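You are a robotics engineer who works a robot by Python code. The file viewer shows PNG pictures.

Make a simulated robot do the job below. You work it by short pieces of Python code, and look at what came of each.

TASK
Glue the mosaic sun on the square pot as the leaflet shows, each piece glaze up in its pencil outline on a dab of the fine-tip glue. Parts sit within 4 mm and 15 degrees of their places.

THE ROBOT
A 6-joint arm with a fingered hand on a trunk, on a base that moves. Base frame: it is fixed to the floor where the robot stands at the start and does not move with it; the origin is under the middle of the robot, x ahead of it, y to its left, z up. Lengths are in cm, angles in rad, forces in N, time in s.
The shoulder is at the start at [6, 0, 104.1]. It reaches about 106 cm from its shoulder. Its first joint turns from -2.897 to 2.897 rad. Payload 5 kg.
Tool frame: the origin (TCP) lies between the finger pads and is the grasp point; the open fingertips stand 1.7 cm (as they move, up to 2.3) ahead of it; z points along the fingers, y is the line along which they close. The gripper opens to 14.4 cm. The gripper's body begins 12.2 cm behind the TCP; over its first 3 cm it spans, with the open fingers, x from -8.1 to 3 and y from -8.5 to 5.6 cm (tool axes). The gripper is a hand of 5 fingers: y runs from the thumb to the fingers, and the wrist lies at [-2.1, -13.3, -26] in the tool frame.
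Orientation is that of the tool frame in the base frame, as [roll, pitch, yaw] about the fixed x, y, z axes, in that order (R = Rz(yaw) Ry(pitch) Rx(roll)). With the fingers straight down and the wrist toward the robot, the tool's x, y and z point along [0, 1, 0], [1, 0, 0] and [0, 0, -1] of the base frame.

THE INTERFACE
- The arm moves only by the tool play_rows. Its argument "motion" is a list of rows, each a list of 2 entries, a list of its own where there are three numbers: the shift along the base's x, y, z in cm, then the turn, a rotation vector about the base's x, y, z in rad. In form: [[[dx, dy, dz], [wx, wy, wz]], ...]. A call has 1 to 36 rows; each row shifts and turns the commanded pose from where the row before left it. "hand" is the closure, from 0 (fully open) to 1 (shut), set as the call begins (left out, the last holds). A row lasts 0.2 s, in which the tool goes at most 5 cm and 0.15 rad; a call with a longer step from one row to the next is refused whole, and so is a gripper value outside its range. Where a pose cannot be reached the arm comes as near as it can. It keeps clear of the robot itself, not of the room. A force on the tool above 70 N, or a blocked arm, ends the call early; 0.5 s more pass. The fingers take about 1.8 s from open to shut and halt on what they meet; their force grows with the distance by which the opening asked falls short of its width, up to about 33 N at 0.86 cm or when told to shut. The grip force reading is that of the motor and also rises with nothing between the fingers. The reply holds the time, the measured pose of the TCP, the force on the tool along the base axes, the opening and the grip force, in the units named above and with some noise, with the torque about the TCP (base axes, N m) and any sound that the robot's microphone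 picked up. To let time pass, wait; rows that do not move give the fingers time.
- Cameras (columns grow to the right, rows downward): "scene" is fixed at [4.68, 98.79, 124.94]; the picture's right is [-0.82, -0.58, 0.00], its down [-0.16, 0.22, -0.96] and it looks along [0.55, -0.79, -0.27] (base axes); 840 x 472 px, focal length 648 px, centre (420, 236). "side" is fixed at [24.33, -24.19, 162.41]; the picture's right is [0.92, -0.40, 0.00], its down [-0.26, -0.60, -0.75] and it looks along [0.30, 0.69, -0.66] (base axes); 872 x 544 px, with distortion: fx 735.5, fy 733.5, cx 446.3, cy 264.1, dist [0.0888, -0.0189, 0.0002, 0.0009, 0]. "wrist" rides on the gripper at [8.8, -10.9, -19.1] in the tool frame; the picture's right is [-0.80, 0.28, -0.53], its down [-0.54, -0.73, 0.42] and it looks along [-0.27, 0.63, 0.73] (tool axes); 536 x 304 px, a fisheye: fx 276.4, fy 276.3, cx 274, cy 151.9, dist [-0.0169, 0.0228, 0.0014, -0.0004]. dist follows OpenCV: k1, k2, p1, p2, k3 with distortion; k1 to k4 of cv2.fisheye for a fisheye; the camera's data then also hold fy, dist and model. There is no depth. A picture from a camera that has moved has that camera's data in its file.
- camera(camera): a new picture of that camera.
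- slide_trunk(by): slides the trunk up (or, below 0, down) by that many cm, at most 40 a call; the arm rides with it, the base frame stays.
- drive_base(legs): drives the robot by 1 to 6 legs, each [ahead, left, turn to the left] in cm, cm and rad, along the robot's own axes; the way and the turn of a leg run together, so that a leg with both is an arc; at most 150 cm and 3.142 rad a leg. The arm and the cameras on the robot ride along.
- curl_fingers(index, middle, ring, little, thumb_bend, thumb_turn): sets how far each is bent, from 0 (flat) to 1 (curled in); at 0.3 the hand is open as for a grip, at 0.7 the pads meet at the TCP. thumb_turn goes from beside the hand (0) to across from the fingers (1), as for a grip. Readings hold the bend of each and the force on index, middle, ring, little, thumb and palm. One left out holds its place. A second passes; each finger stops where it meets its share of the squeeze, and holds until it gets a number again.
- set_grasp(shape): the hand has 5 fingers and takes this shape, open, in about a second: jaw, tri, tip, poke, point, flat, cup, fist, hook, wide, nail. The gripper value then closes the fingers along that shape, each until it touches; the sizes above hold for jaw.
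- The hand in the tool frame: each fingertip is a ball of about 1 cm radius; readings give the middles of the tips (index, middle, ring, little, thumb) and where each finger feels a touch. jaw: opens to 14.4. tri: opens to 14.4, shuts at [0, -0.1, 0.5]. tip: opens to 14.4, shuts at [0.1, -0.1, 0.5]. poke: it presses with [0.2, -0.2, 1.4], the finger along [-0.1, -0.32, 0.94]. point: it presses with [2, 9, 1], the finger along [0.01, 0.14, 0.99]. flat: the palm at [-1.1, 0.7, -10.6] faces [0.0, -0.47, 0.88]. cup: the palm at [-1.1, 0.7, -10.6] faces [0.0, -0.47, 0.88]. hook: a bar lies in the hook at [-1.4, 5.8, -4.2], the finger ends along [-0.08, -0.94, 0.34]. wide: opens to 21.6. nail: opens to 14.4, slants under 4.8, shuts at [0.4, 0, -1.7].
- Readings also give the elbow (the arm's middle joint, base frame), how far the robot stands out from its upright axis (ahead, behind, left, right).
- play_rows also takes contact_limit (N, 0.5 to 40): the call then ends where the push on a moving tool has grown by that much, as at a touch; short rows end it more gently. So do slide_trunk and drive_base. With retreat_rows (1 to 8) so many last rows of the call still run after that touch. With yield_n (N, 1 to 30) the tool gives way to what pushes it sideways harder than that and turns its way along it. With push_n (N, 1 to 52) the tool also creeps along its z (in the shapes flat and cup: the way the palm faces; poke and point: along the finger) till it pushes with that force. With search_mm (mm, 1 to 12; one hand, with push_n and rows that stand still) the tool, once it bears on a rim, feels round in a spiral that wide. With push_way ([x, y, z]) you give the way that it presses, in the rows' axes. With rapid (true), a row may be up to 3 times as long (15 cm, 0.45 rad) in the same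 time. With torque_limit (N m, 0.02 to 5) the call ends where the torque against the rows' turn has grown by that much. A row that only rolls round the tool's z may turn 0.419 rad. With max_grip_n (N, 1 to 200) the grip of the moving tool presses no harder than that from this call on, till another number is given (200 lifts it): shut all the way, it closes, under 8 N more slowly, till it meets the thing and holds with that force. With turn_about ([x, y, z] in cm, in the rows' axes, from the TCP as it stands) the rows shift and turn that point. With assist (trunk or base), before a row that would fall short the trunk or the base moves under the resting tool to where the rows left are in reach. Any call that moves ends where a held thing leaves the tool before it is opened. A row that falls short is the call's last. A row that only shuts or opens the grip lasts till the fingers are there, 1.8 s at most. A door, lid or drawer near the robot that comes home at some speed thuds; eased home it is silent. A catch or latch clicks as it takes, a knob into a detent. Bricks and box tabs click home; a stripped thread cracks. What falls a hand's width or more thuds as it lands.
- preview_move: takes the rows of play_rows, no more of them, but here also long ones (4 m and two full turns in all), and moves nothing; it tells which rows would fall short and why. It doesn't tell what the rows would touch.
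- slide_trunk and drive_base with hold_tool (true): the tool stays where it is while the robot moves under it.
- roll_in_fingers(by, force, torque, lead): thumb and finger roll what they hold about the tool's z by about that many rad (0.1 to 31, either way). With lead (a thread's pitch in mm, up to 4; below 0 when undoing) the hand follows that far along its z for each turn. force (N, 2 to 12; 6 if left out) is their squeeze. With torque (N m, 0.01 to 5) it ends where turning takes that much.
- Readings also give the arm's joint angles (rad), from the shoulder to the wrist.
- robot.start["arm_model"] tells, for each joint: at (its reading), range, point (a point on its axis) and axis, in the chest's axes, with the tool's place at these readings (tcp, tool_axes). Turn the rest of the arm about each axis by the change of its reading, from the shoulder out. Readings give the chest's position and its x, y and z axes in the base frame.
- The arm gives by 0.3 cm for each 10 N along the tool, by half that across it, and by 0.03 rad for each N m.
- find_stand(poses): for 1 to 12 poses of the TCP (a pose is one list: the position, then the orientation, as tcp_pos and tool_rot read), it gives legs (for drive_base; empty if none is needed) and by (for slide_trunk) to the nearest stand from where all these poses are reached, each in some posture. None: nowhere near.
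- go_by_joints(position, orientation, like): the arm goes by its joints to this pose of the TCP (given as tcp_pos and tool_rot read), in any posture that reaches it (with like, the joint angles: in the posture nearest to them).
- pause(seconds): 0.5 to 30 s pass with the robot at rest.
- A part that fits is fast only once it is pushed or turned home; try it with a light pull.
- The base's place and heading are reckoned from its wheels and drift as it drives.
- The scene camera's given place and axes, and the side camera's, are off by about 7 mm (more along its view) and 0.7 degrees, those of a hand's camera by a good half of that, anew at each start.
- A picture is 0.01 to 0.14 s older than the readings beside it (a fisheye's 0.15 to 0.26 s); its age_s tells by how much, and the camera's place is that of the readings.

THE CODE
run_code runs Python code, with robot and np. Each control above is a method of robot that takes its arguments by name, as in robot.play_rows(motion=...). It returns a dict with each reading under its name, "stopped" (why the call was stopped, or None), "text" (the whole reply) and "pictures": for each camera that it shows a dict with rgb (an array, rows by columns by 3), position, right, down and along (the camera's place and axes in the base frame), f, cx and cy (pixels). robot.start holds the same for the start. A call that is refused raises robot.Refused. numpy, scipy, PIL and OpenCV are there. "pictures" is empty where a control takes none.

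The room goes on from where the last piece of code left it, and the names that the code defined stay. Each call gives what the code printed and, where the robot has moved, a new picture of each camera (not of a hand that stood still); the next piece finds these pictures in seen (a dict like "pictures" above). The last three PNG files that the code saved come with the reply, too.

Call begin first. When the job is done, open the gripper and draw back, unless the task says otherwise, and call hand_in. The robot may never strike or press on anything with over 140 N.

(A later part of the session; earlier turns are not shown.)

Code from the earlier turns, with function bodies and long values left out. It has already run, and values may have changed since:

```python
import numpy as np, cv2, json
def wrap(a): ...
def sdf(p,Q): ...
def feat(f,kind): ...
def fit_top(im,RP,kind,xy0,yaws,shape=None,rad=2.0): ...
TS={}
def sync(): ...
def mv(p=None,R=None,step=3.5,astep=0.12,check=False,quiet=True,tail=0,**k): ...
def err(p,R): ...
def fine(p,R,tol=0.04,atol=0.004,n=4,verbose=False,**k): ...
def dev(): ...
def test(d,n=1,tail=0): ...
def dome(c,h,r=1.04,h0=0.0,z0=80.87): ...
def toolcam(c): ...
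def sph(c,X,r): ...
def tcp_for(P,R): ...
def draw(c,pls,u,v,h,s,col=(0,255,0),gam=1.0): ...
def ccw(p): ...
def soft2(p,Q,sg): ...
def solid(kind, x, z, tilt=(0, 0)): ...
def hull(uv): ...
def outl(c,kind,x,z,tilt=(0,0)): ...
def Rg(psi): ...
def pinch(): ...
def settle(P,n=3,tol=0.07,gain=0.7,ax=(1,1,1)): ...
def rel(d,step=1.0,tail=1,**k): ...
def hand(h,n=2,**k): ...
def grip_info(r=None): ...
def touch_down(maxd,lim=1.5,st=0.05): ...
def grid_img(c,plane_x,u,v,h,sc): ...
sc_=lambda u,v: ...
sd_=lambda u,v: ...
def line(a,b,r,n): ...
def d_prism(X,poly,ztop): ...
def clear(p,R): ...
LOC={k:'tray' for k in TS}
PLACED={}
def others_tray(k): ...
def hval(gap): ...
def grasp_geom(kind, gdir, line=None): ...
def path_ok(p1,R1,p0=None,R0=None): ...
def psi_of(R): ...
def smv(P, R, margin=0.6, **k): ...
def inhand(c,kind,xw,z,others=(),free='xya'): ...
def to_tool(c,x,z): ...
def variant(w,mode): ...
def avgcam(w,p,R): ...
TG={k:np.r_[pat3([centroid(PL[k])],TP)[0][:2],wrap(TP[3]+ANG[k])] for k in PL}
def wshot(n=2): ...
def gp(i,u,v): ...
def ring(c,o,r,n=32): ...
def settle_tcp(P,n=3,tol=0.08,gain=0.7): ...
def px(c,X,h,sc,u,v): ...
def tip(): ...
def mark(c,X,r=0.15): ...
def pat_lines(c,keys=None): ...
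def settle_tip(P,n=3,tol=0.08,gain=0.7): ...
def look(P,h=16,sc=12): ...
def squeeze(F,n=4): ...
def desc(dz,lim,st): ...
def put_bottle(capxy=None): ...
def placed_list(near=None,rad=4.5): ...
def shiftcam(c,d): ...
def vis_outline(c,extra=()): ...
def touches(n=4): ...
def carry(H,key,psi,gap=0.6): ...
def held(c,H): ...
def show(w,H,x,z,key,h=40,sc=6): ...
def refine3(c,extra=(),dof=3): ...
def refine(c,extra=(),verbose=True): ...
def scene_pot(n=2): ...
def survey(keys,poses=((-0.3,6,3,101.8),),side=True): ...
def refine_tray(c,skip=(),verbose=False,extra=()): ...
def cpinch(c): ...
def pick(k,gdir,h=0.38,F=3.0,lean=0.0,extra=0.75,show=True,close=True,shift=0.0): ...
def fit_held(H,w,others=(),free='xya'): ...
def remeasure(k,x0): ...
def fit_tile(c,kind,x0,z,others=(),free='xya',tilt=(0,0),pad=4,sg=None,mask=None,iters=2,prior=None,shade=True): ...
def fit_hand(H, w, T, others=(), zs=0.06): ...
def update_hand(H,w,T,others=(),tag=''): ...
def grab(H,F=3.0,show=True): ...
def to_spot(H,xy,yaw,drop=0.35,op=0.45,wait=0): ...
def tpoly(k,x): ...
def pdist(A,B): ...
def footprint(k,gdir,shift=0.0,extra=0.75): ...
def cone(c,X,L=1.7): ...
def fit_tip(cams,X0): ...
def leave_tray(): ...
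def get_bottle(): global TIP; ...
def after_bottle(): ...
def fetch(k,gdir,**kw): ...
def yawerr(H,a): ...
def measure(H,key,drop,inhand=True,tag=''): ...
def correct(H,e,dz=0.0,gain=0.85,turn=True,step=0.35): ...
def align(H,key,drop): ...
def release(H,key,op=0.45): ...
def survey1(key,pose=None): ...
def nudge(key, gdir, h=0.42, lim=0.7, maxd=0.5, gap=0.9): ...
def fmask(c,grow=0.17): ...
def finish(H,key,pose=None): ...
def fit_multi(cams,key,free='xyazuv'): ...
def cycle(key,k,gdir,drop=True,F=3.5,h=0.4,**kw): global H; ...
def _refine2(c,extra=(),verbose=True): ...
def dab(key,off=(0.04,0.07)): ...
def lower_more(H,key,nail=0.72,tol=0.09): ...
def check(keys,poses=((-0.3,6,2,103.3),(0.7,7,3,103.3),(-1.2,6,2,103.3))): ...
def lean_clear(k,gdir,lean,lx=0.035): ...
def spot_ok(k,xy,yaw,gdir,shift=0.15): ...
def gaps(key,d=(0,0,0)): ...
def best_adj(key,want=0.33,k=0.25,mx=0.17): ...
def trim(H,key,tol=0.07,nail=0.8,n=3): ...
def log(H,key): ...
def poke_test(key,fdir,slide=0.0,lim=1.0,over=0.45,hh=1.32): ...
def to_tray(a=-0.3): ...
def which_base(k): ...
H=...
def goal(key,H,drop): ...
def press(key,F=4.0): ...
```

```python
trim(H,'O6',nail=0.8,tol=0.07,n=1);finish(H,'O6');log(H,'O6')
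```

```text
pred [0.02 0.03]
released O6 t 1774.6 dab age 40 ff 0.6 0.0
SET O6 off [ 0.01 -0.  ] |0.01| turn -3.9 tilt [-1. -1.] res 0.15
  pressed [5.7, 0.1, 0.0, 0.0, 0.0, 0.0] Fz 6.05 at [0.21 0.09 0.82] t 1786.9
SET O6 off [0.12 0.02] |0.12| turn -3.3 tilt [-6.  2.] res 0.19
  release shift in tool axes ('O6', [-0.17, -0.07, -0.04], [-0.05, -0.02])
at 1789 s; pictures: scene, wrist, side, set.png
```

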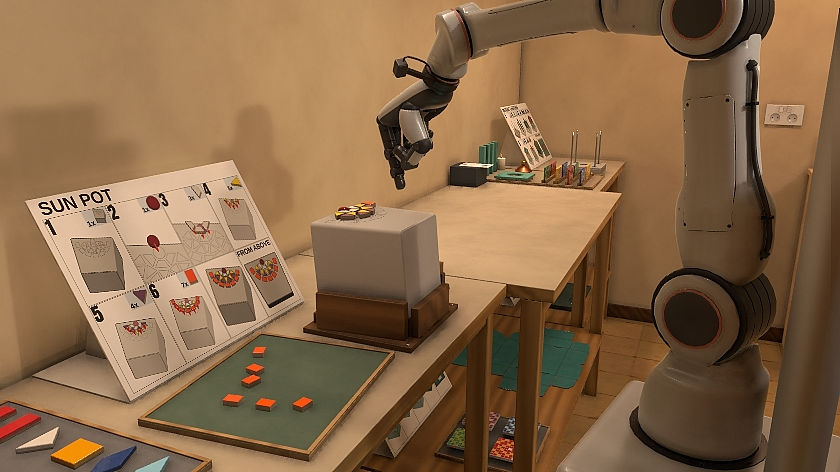

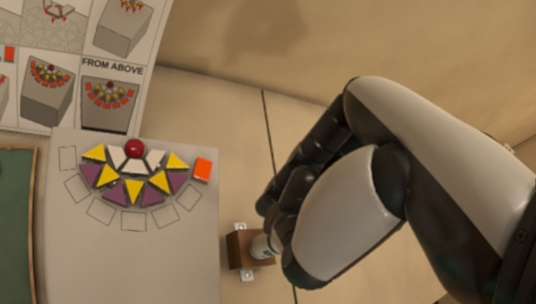

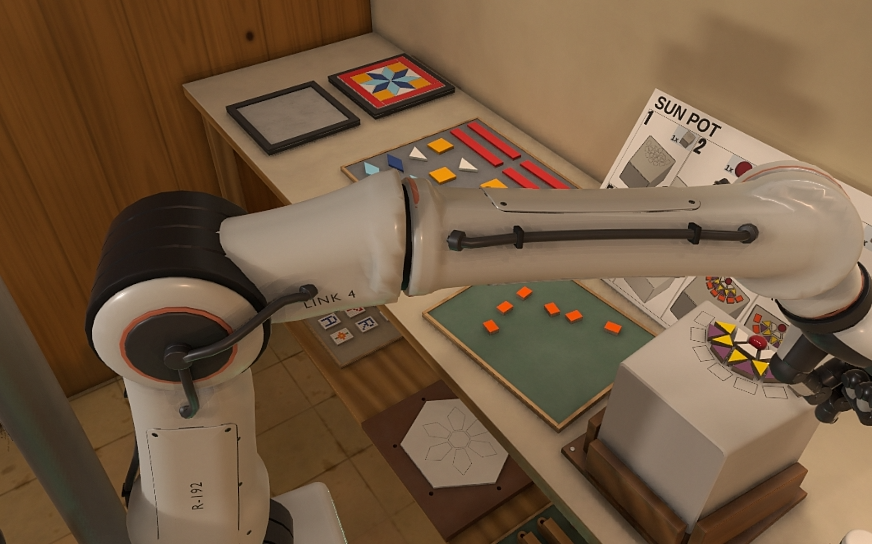

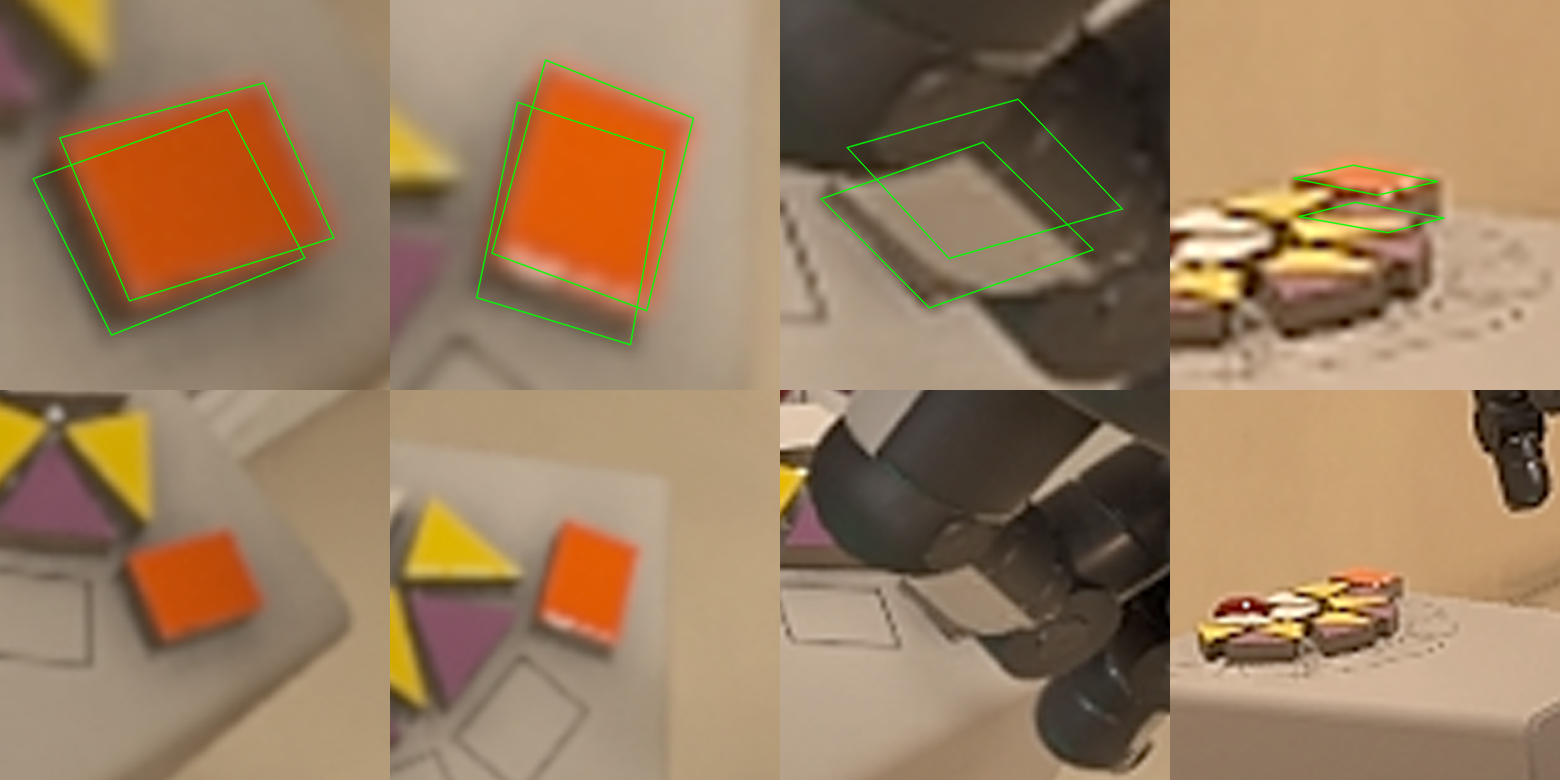

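```python
BIAS=np.array([-0.03,-0.04,0])
cycle('O5','Og',0.0,True,F=4.0,h=0.46,shift=0.27)
```

```text
footprint (38, (3.69, 'Oe'), array([4. , 6.8, 2. ]))
tip [-0.13  0.11  8.37] [3.3, 2.1, 0.0, 0.1, 5.1, 0.1] 2.95 t 1802.0
dab O5 tip at [-0.15 -0.02 -0.03] [-0.48, -0.14, 0.95] t 1810.6
cap err [-0.098  0.052]
  in to 90.03 [0.7, 1.1, 1.7] [0.02, 0.04, -0.04] True
  open 5.3 [0.1, 0.0, 0.0, 0.0, 0.0, 0.0]
Og psi 38 hover fit [0.01 0.01 0.  ] 0.11 w 1.51
  low fit 2 [ 0.05  0.   -0.  ] 0.12 off [-0.08  0.05 -0.01] h 0.44 ff [0.0, 0.1, 0.1, 0.1, 0.0, 0.1]
 t 1836.2 pinch [78.23 37.67 81.35] w 0.84 ff 3.6 3.7 tips [0.4, 1.34, -1.44] [0.32, -1.66, -1.79] touch [[-0.24, 0.73, -0.67], [-0.18, -0.89, -0.75]] F [-0.03, -0.22, 0.3] None
  closed fit [ 0.06 -0.01 -0.05] 0.11 tool [-0.03 -0.03 -0.1 ] turn in grip -3
  lifted in hand [-0.02 -0.13 -0.12] turn 0 tilt [-1. -2.] res 0.13 [0.02 0.01] T [[-0.19, 0.69, -0.72], [-0.2, -0.92, -0.75]]
place psi 63
  high in hand [ 0.02 -0.11 -0.13] turn -2 tilt [-1.  2.] res 0.14 [-0.04  0.  ] T [[-0.21, 0.67, -0.7], [-0.23, -0.89, -0.62]]
  high err [-0.29  0.42] 2.4 gap 0.99 nail 1.42 ref [-0.1  -0.04  0.07] F 0.13 3.8 3.9 t 1844.4
  mid in hand [-0.   -0.09 -0.12] turn -4 tilt [-2.  5.] res 0.16 [-0.  0.] T [[-0.23, 0.73, -0.72], [-0.21, -0.88, -0.59]]
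  mid err [-0.19 -0.04] 4.7 gap 0.95 nail 1.38 ref [-0.08 -0.04  0.04] F -0.15 4.0 4.0 t 1846.0
  mid2 err [-0.    0.01] 0.0 gap 0.88 nail 1.31 ref [-0.06 -0.08  0.01] F -0.4 4.2 4.2 t 1846.9
  low in hand [-0.01 -0.12 -0.12] turn 1 tilt [-2.  1.] res 0.14 [0.02 0.03] T [[-0.19, 0.73, -0.73], [-0.32, -0.91, -0.73]]
  low err [-0.09 -0.01] -5.0 gap 0.59 nail 1.02 ref [-0.1  -0.19 -0.01] F -0.1 4.1 4.0 t 1848.1
  low err [-0.   -0.03] -4.9 gap 0.44 nail 0.87 ref [-0.08 -0.05 -0.01] F 0.5 4.0 4.1 t 1848.6
at 1849 s; pictures: scene, wrist, side, pick.png, align.png
```

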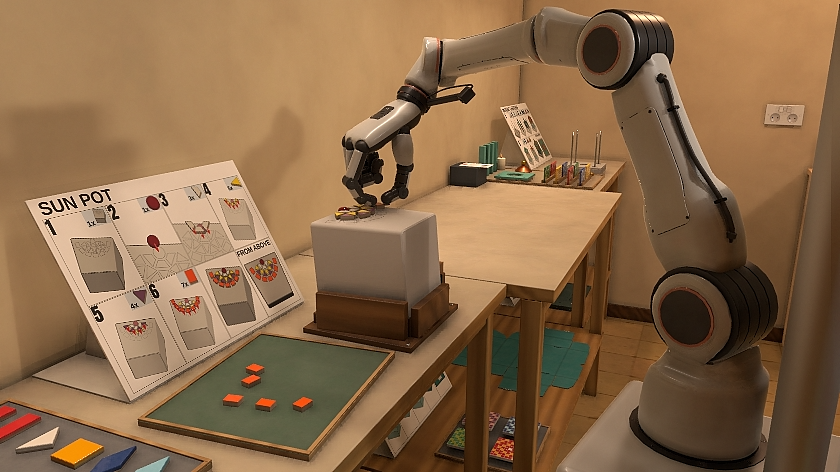

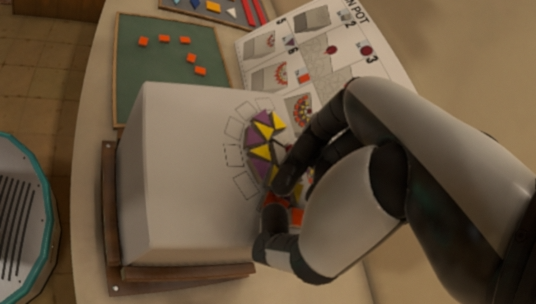

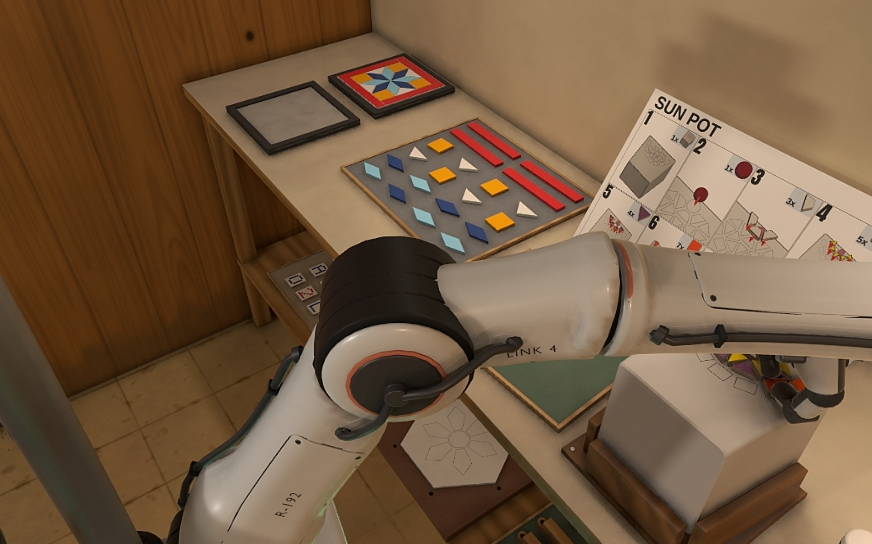

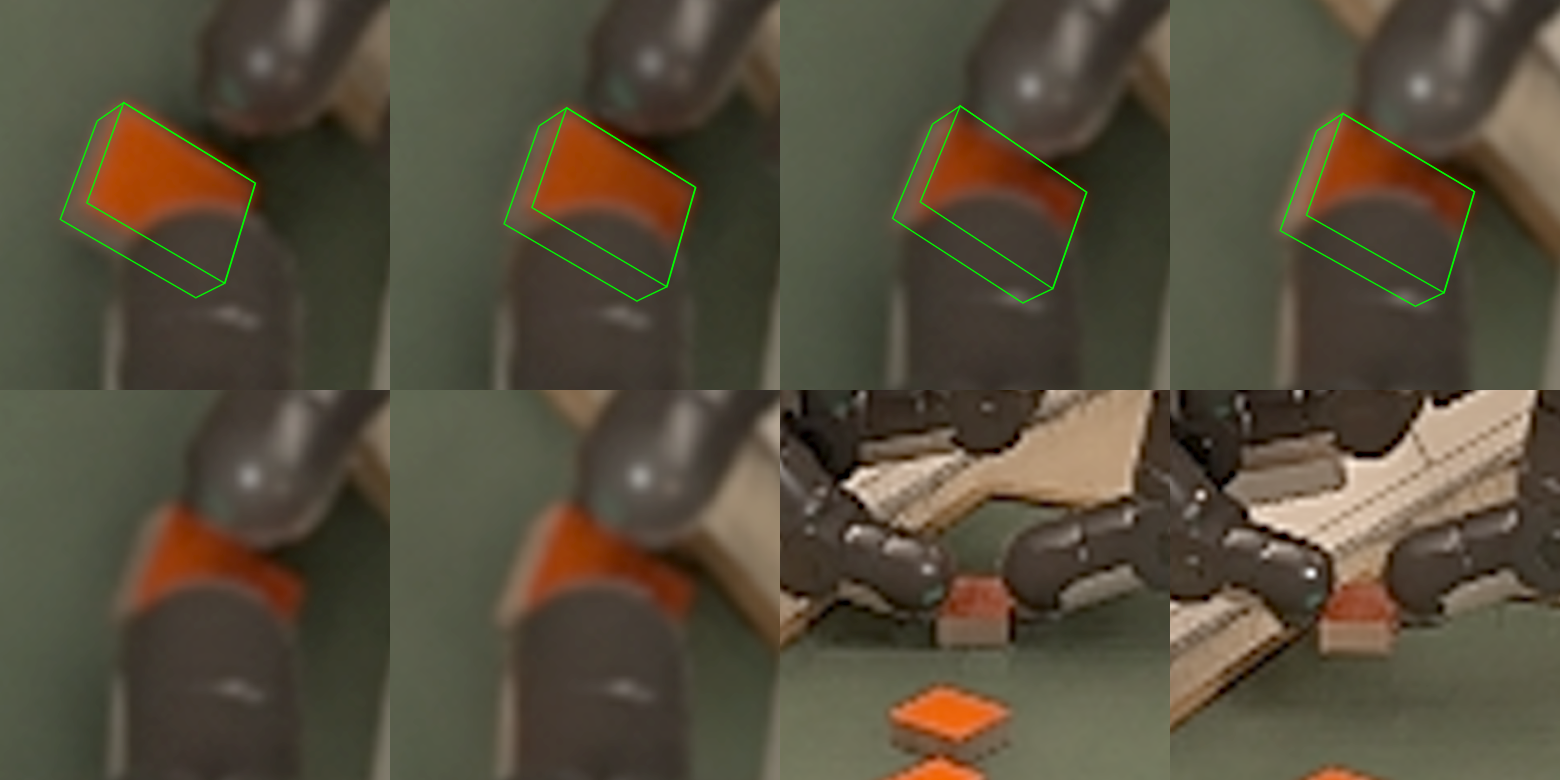

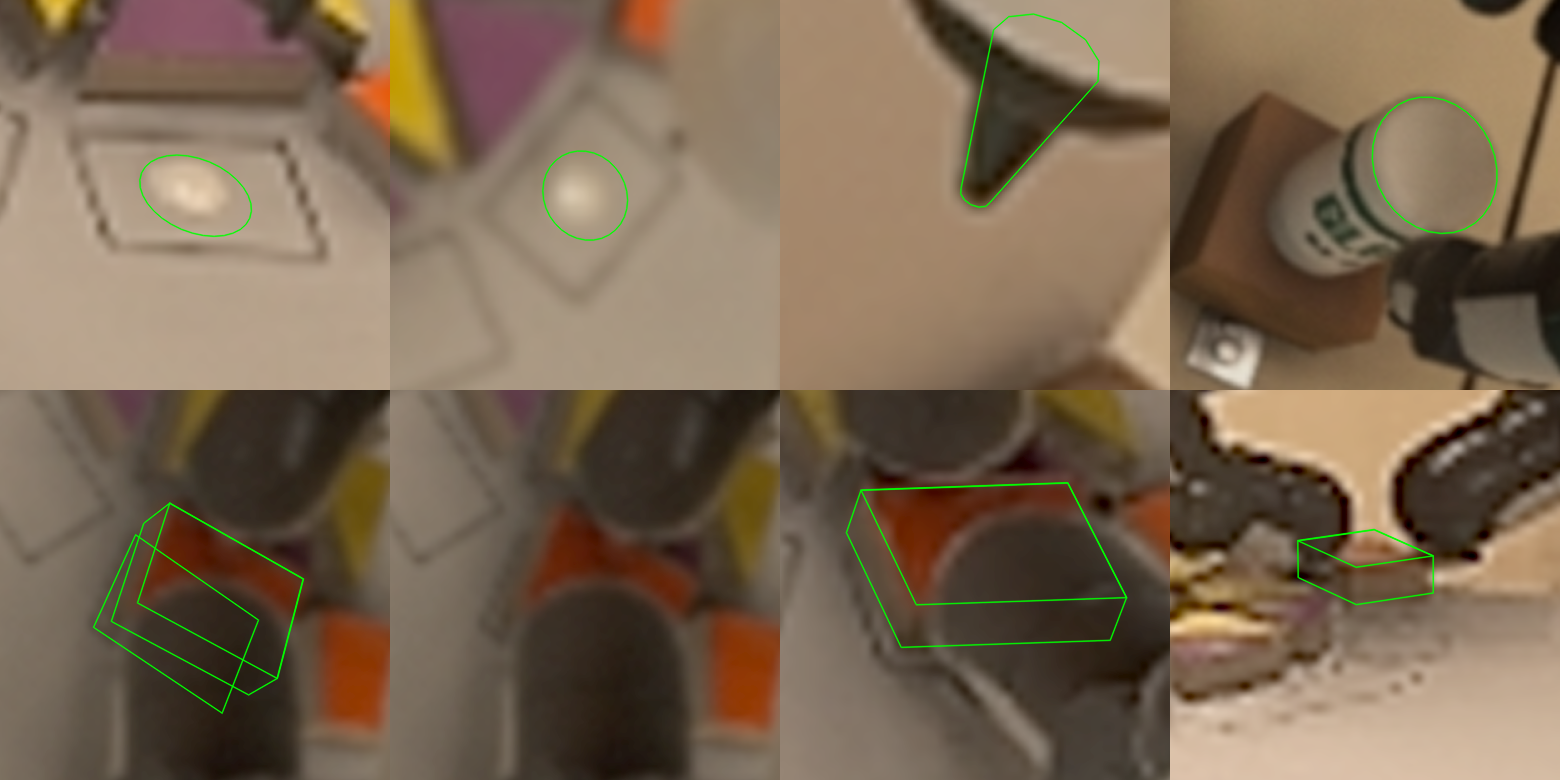

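```python
trim(H,'O5',nail=0.8,tol=0.07,n=1);finish(H,'O5');log(H,'O5')
print(footprint('Od',0,0.27))
```

```text
last err [ 0.01 -0.02] -4.9 gap 0.36 nail 0.79 ref [-0.01 -0.    0.04] F 0.4 4.4 4.1 t 1849.1
  pred [-0.03  0.07]
released O5 t 1850.3 dab age 40 ff 0.5 0.0
SET O5 off [0.09 0.06] |0.10| turn 3.9 tilt [1. 2.] res 0.14
  pressed [3.8, 0.0, 0.0, 0.1, 0.2, 0.1] Fz 5.44 at [-0.15  0.38  0.7 ] t 1862.8
SET O5 off [0.11 0.  ] |0.11| turn 3.6 tilt [-2.  3.] res 0.18
  release shift in tool axes ('O5', [-0.01, -0.12, -0.12], [-0.13, 0.01])
(0, (1.34, 'Ob'), array([13.5, 11.5,  5.6]))
at 1865 s; pictures: scene, wrist, side, set.png
```

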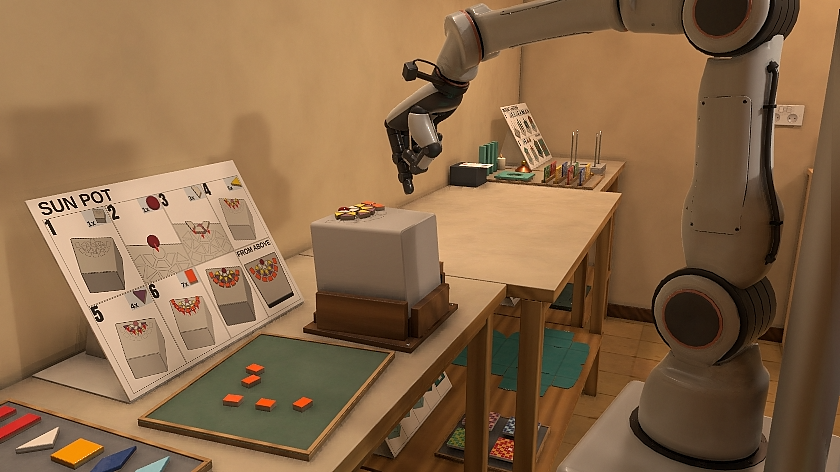

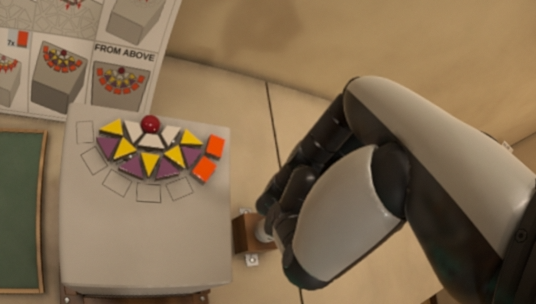

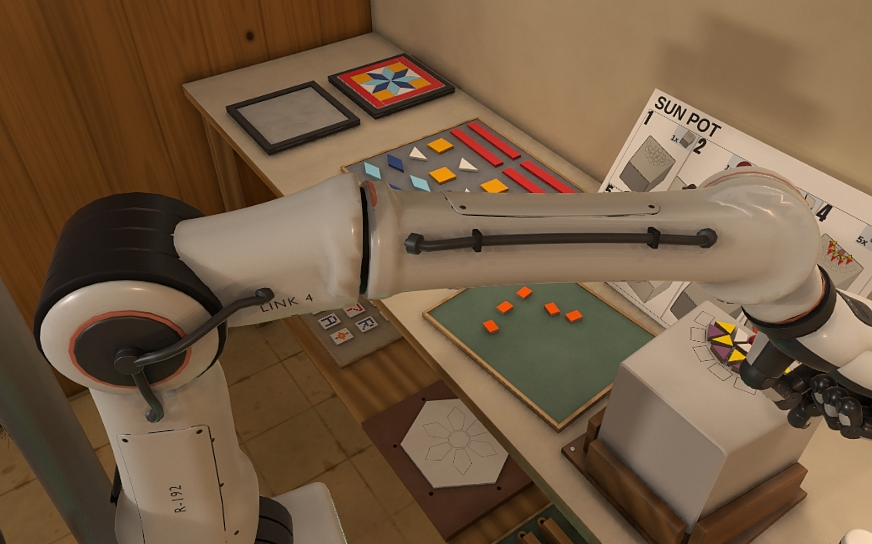

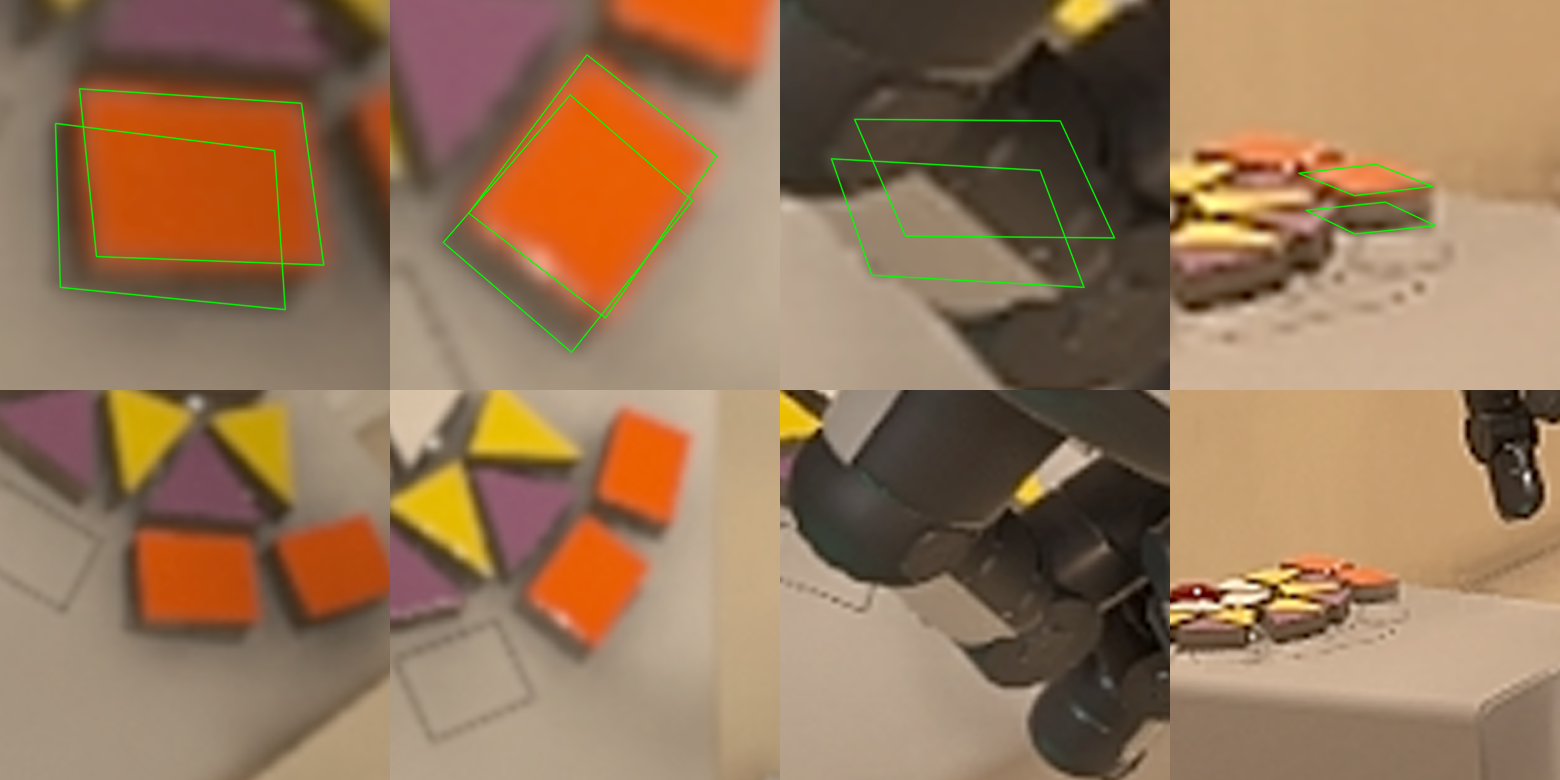

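```python
_upd_hand=update_hand
def update_hand(H,w,T,others=(),tag=''):
    f=_upd_hand(H,w,T,others,tag)
    if H['kind']=='O':
        H.setdefault('as',[]).append(wrap(H['a']+H['gdir']));H['a']=wrap(np.mean(H['as']+[np.radians(-1.5)])-H['gdir'])
    return f
BIAS=np.array([-0.07,-0.02,0])
cycle('O4','Od',0.0,True,F=4.0,h=0.46,shift=0.27)
```

```text
footprint (0, (1.34, 'Ob'), array([13.5, 11.5,  5.6]))
tip [ 0.05 -0.03  8.37] [2.5, 3.3, 0.0, 0.0, 5.2, 0.1] 2.87 t 1877.8
dab O4 tip at [ 0.08 -0.08 -0.13] [-0.12, 0.04, -0.37] t 1885.9
cap err [-0.226  0.054]
  in to 89.84 [0.1, 0.4, -0.6] [-0.02, -0.02, -0.02] True
  open 5.39 [0.1, 0.0, 0.0, 0.0, 0.1, 0.0]
Od psi 0 hover fit [ 0.01  0.03 -0.01] 0.11 w 1.51
  low fit 1 [ 0.05 -0.   -0.01] 0.12 off [ 0.01 -0.03  0.01] h 0.47 ff [0.0, 0.0, 0.0, 0.1, 0.0, 0.1]
 t 1910.3 pinch [72.07 44.85 81.37] w 0.92 ff 3.5 3.4 tips [0.45, 1.46, -1.47] [0.36, -1.74, -1.76] touch [[-0.17, 0.79, -0.69], [-0.18, -0.77, -0.71]] F [0.0, 0.01, 0.37] None
  closed fit [ 0.14  0.04 -0.04] 0.1 tool [ 0.08  0.01 -0.13] turn in grip -2
  lifted in hand [ 0.09 -0.04 -0.08] turn -2 tilt [ 0. -1.] res 0.09 [ 0.01 -0.04] T [[-0.2, 0.77, -0.7], [-0.18, -0.78, -0.75]]
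place psi 40
  high in hand [-0.   -0.06 -0.07] turn 4 tilt [-4. -1.] res 0.11 [ 0.01 -0.02] T [[-0.2, 0.77, -0.74], [-0.32, -0.8, -0.71]]
  high err [-0.54  0.37] -1.7 gap 1.18 nail 1.65 ref [-0.04 -0.05 -0.01] F 0.24 4.1 4.1 t 1918.6
  mid in hand [ 0.08 -0.01 -0.09] turn -3 tilt [-4.  4.] res 0.11 [0.01 0.03] T [[-0.18, 0.81, -0.59], [-0.12, -0.81, -0.7]]
  mid err [-0.  0.] -0.9 gap 0.85 nail 1.31 ref [-0.14 -0.1   0.07] F 0.07 3.5 3.4 t 1920.1
  low in hand [ 0.08 -0.   -0.09] turn -3 tilt [-4.  4.] res 0.11 [0.02 0.03] T [[-0.21, 0.83, -0.61], [-0.15, -0.81, -0.65]]
  low err [-0.05 -0.03] -0.5 gap 0.51 nail 0.97 ref [-0.04 -0.01  0.05] F -0.22 3.8 3.7 t 1921.7
  low err [-0.05  0.02] -0.4 gap 0.43 nail 0.89 ref [ 0.05 -0.04  0.04] F -0.1 4.2 3.5 t 1922.3
at 1922 s; pictures: scene, wrist, side, pick.png, align.png
```

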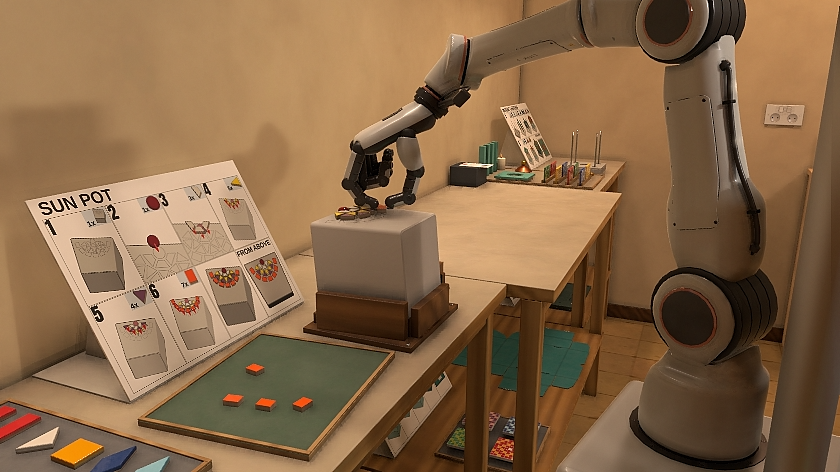

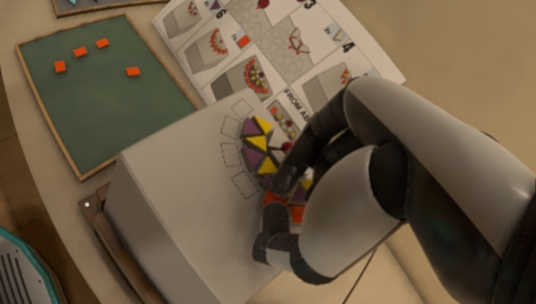

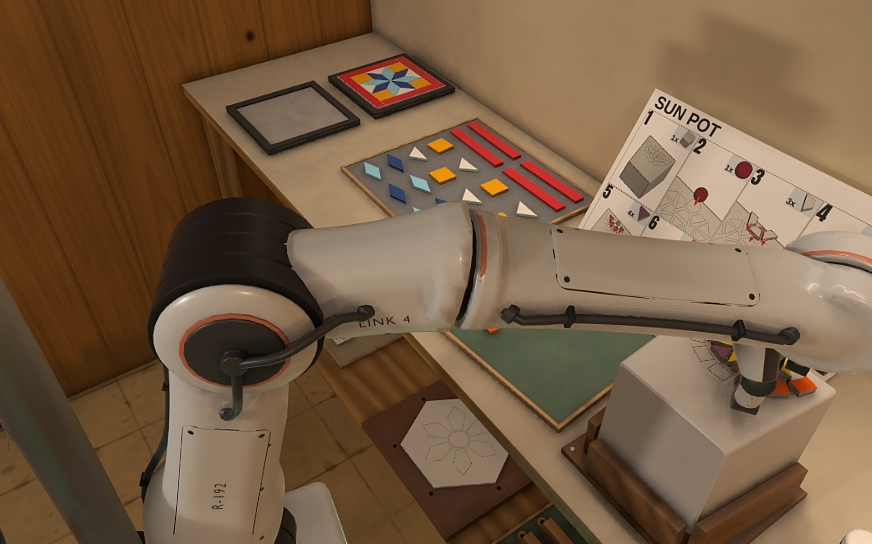

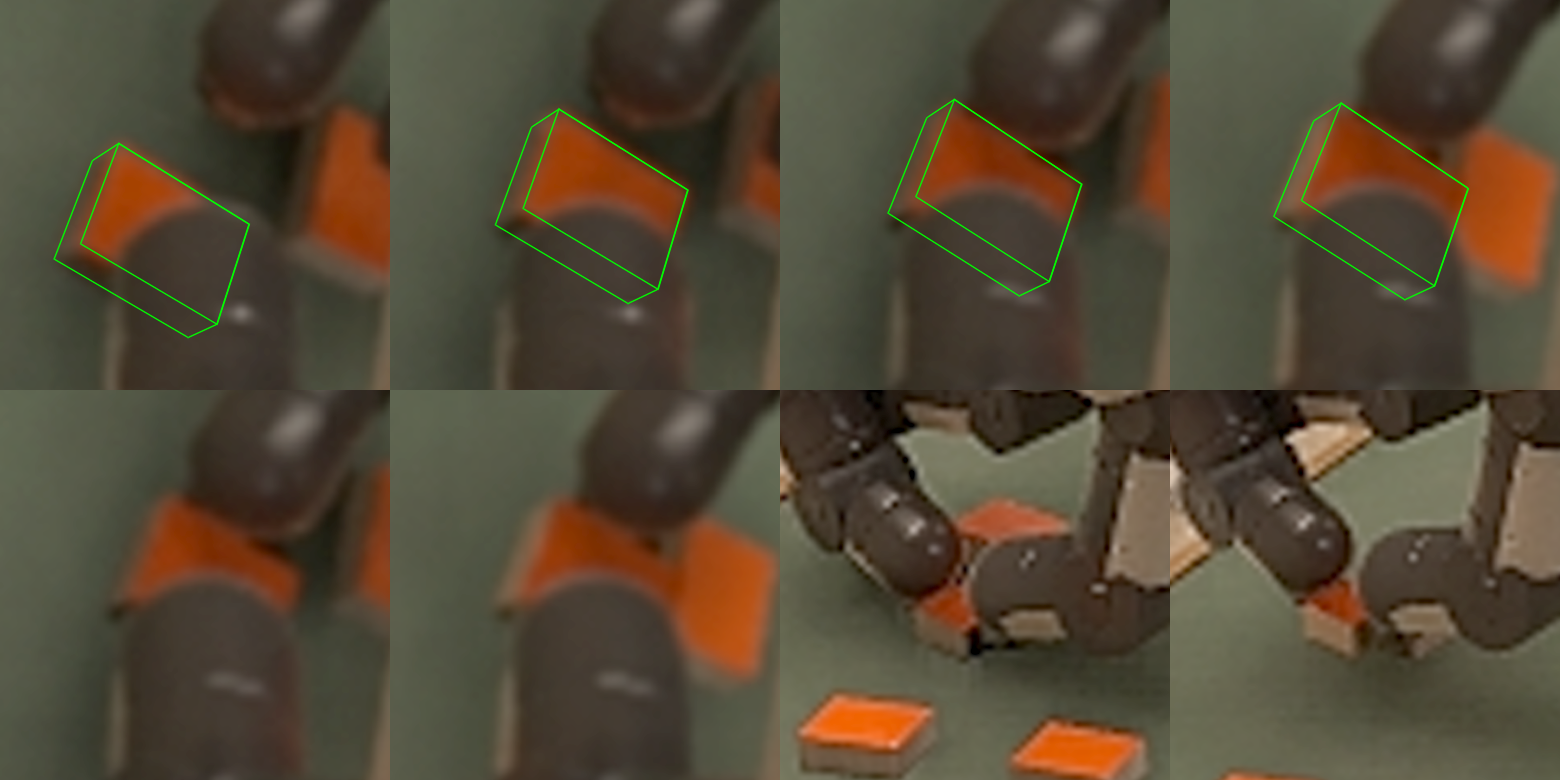

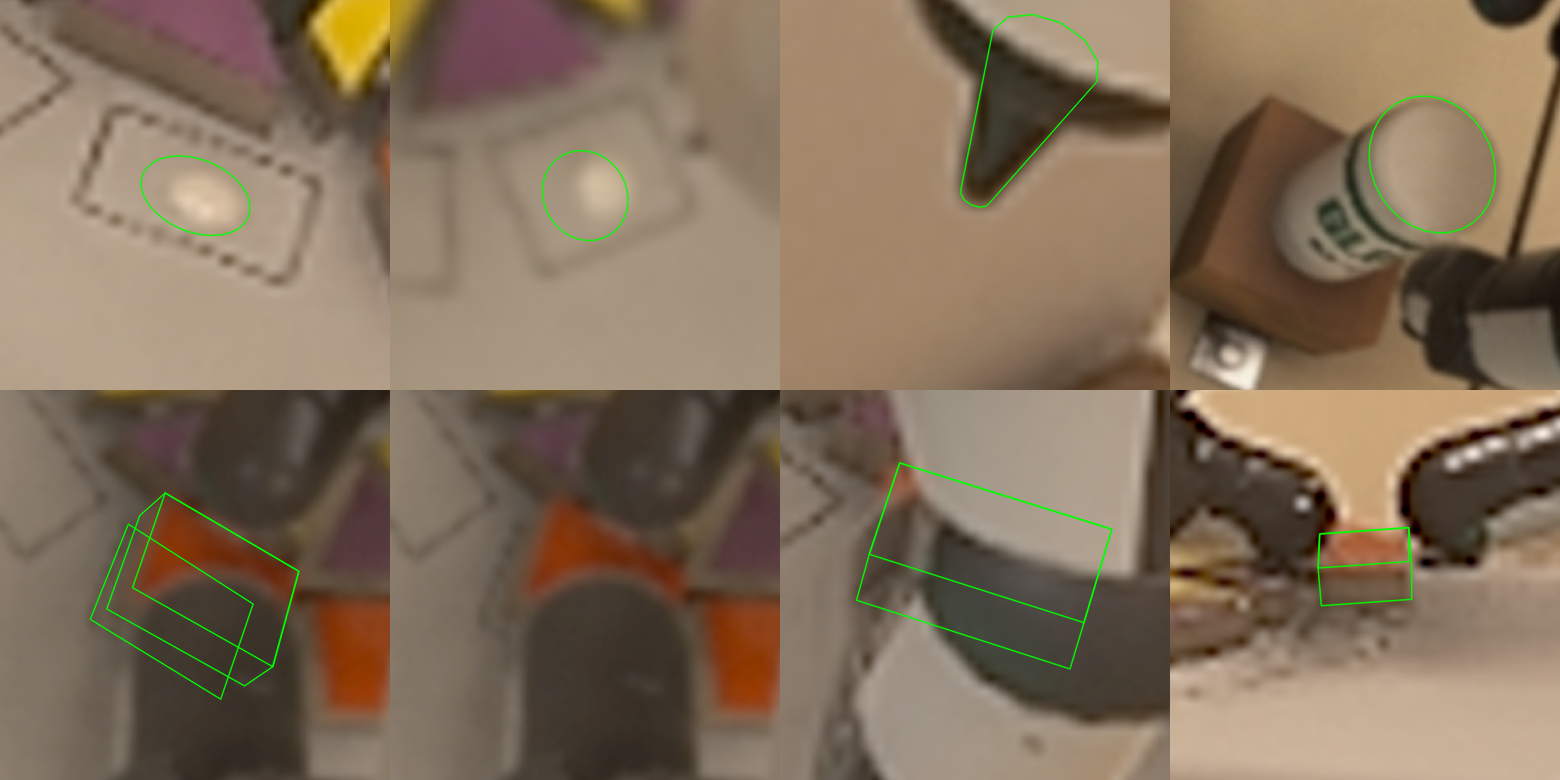

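```python
trim(H,'O4',nail=0.84,tol=0.06,n=1);finish(H,'O4');log(H,'O4')
for k in TS:
    if LOC[k]=='tray': print(k,TS[k].round(1),footprint(k,np.pi,0.3), footprint(k,0,0.3))
```

```text
pred [0.02 0.05]
released O4 t 1923.5 dab age 38 ff 0.5 0.1
SET O4 off [-0.06 -0.02] |0.06| turn 3.8 tilt [-1.  2.] res 0.14
  pressed [5.4, 0.1, 0.1, 0.0, 0.1, 0.0] Fz 4.8 at [0.1  0.22 0.76] t 1933.5
SET O4 off [ 0.   -0.05] |0.05| turn 3.8 tilt [ 0. -3.] res 0.14
  release shift in tool axes ('O4', [0.08, -0.0, -0.09], [-0.04, -0.09])
Oa [69.7 49.6 -1.2] (113, (1.96, 'Oe'), array([ 9.7, 15.1,  8.5])) (-67, (3.03, 'Ob'), array([19.6, 17.1, 10.4]))
Ob [65.4 47.8  1.9] (-71, (2.42, 'Oa'), array([19.2, 16.7, 14.8])) (109, (2.41, 'Oc'), array([ 9.1, 15.4, 12.4]))
Oc [61.6 44.9 -3.1] (5, (0.46, 'Ob'), array([17. , 15. , 14.3])) (-175, (0.82, 'Ob'), array([11.7, 14.7, 13.6]))
Oe [74.3 41.9 -1.5] (93, (4.7, 'Oa'), array([2.9, 9. , 5. ])) (-87, (2.29, 'Oa'), array([11. ,  8.4,  6.9]))
at 1936 s; pictures: scene, wrist, side, set.png
```

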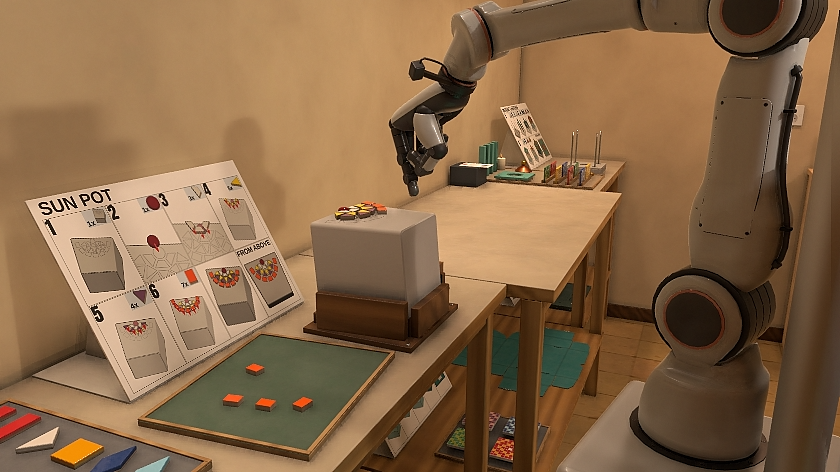

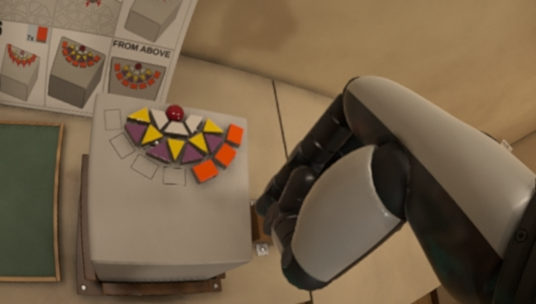

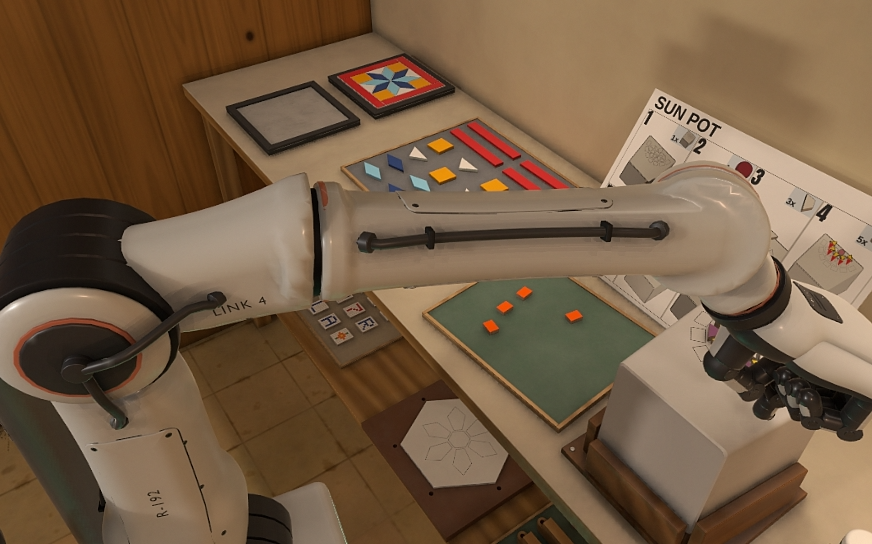

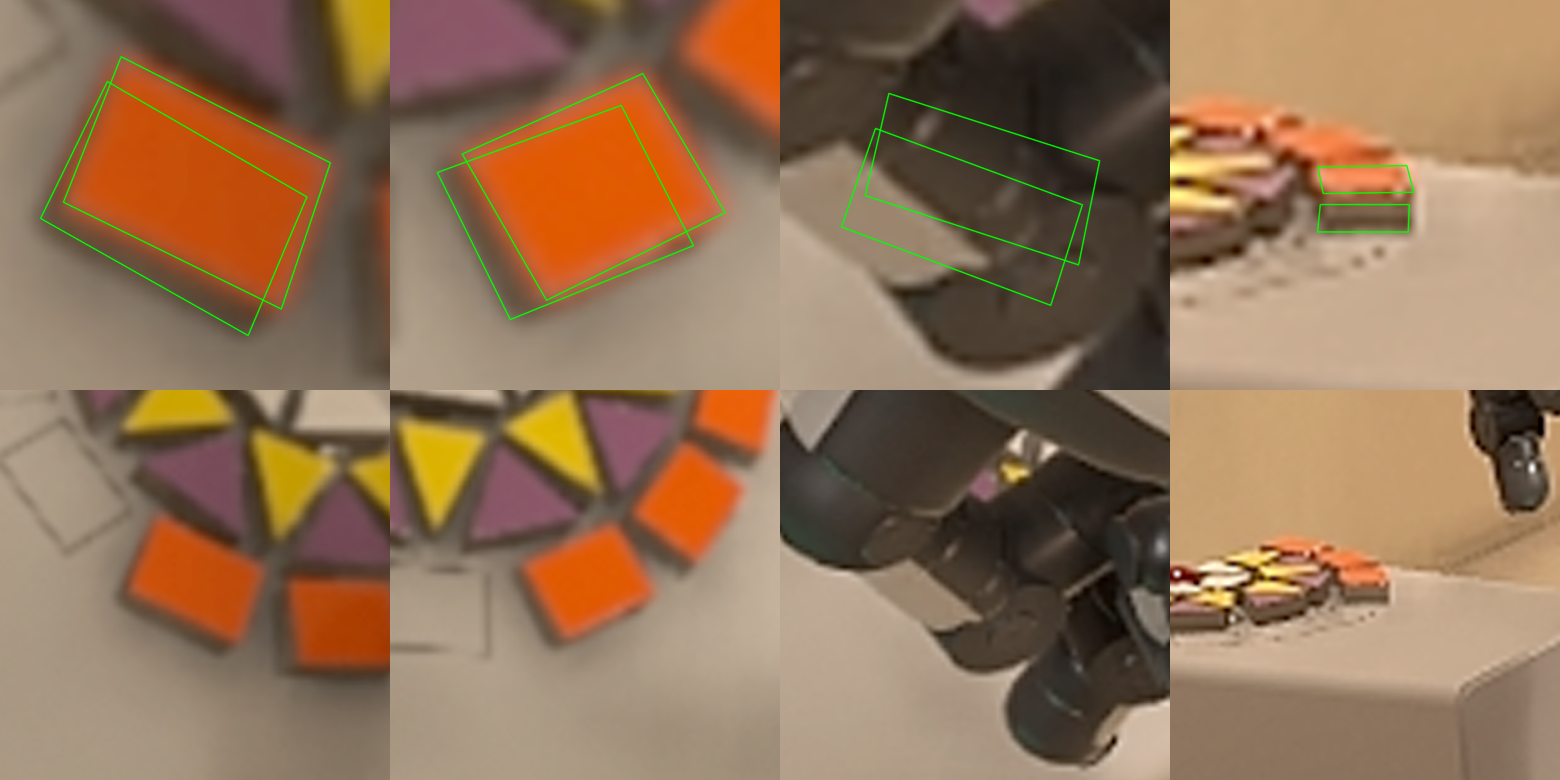

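```python
BIAS=np.array([-0.07,-0.03,0])
cycle('O3','Ob',np.pi,True,F=4.0,h=0.46,shift=0.27)
```

```text
footprint (-71, (2.45, 'Oa'), array([19.2, 16.7, 14.8]))
tip [0.02 0.19 8.48] [2.3, 4.0, 0.1, 0.0, 5.2, 0.1] 2.67 t 1949.0
dab O3 tip at [-0.01  0.04 -0.11] [-0.3, 0.07, -0.76] t 1957.5
cap err [-0.008  0.138]
  in to 89.96 [0.9, 1.0, 0.7] [0.0, -0.02, 0.01] True
  open 5.51 [0.1, 0.0, 0.0, 0.1, 0.0, 0.0]
Ob psi -71 hover fit [-0.04 -0.09  0.02] 0.16 w 1.58
  low fit 1 [-0.01 -0.04 -0.  ] 0.12 off [ 0.06 -0.07  0.04] h 0.5 ff [0.0, 0.1, 0.0, 0.0, 0.0, 0.0]
 t 1983.4 pinch [65.45 47.73 81.31] w 0.97 ff 2.9 3.0 tips [0.4, 1.52, -1.59] [0.29, -1.62, -1.78] touch [[-0.3, 0.79, -0.78], [-0.18, -0.79, -0.74]] F [-0.08, 0.28, 0.03] None
  closed fit [-0.04 -0.14  0.03] 0.11 tool [ 0.06 -0.03 -0.09] turn in grip 2
  lifted in hand [ 0.07 -0.05 -0.09] turn 1 tilt [ 1. -2.] res 0.11 [ 0.04 -0.  ] T [[-0.2, 0.83, -0.84], [-0.22, -0.8, -0.68]]
place psi 12
  high in hand [ 0.04 -0.02 -0.08] turn 2 tilt [ 3. -2.] res 0.11 [-0.02 -0.02] T [[-0.23, 0.79, -0.76], [-0.28, -0.75, -0.7]]
  high err [-0.3   0.29] -0.5 gap 1.01 nail 1.47 ref [-0.07  0.05  0.  ] F -0.04 2.7 2.7 t 1992.9
  mid in hand [ 0.05 -0.02 -0.09] turn 2 tilt [ 3. -2.] res 0.11 [-0.01  0.01] T [[-0.23, 0.8, -0.78], [-0.27, -0.79, -0.7]]
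  mid err [-0.04  0.06] -0.8 gap 1.03 nail 1.49 ref [-0.05  0.03  0.  ] F -0.13 2.7 2.7 t 1994.4
  low in hand [ 0.05 -0.03 -0.1 ] turn 1 tilt [ 4. -3.] res 0.11 [0.   0.04] T [[-0.19, 0.81, -0.76], [-0.3, -0.82, -0.73]]
  low err [-0.03 -0.01] -0.9 gap 0.39 nail 0.85 ref [-0.07 -0.04  0.  ] F -0.14 2.7 2.8 t 1996.0
at 1996 s; pictures: scene, wrist, side, pick.png, align.png
```

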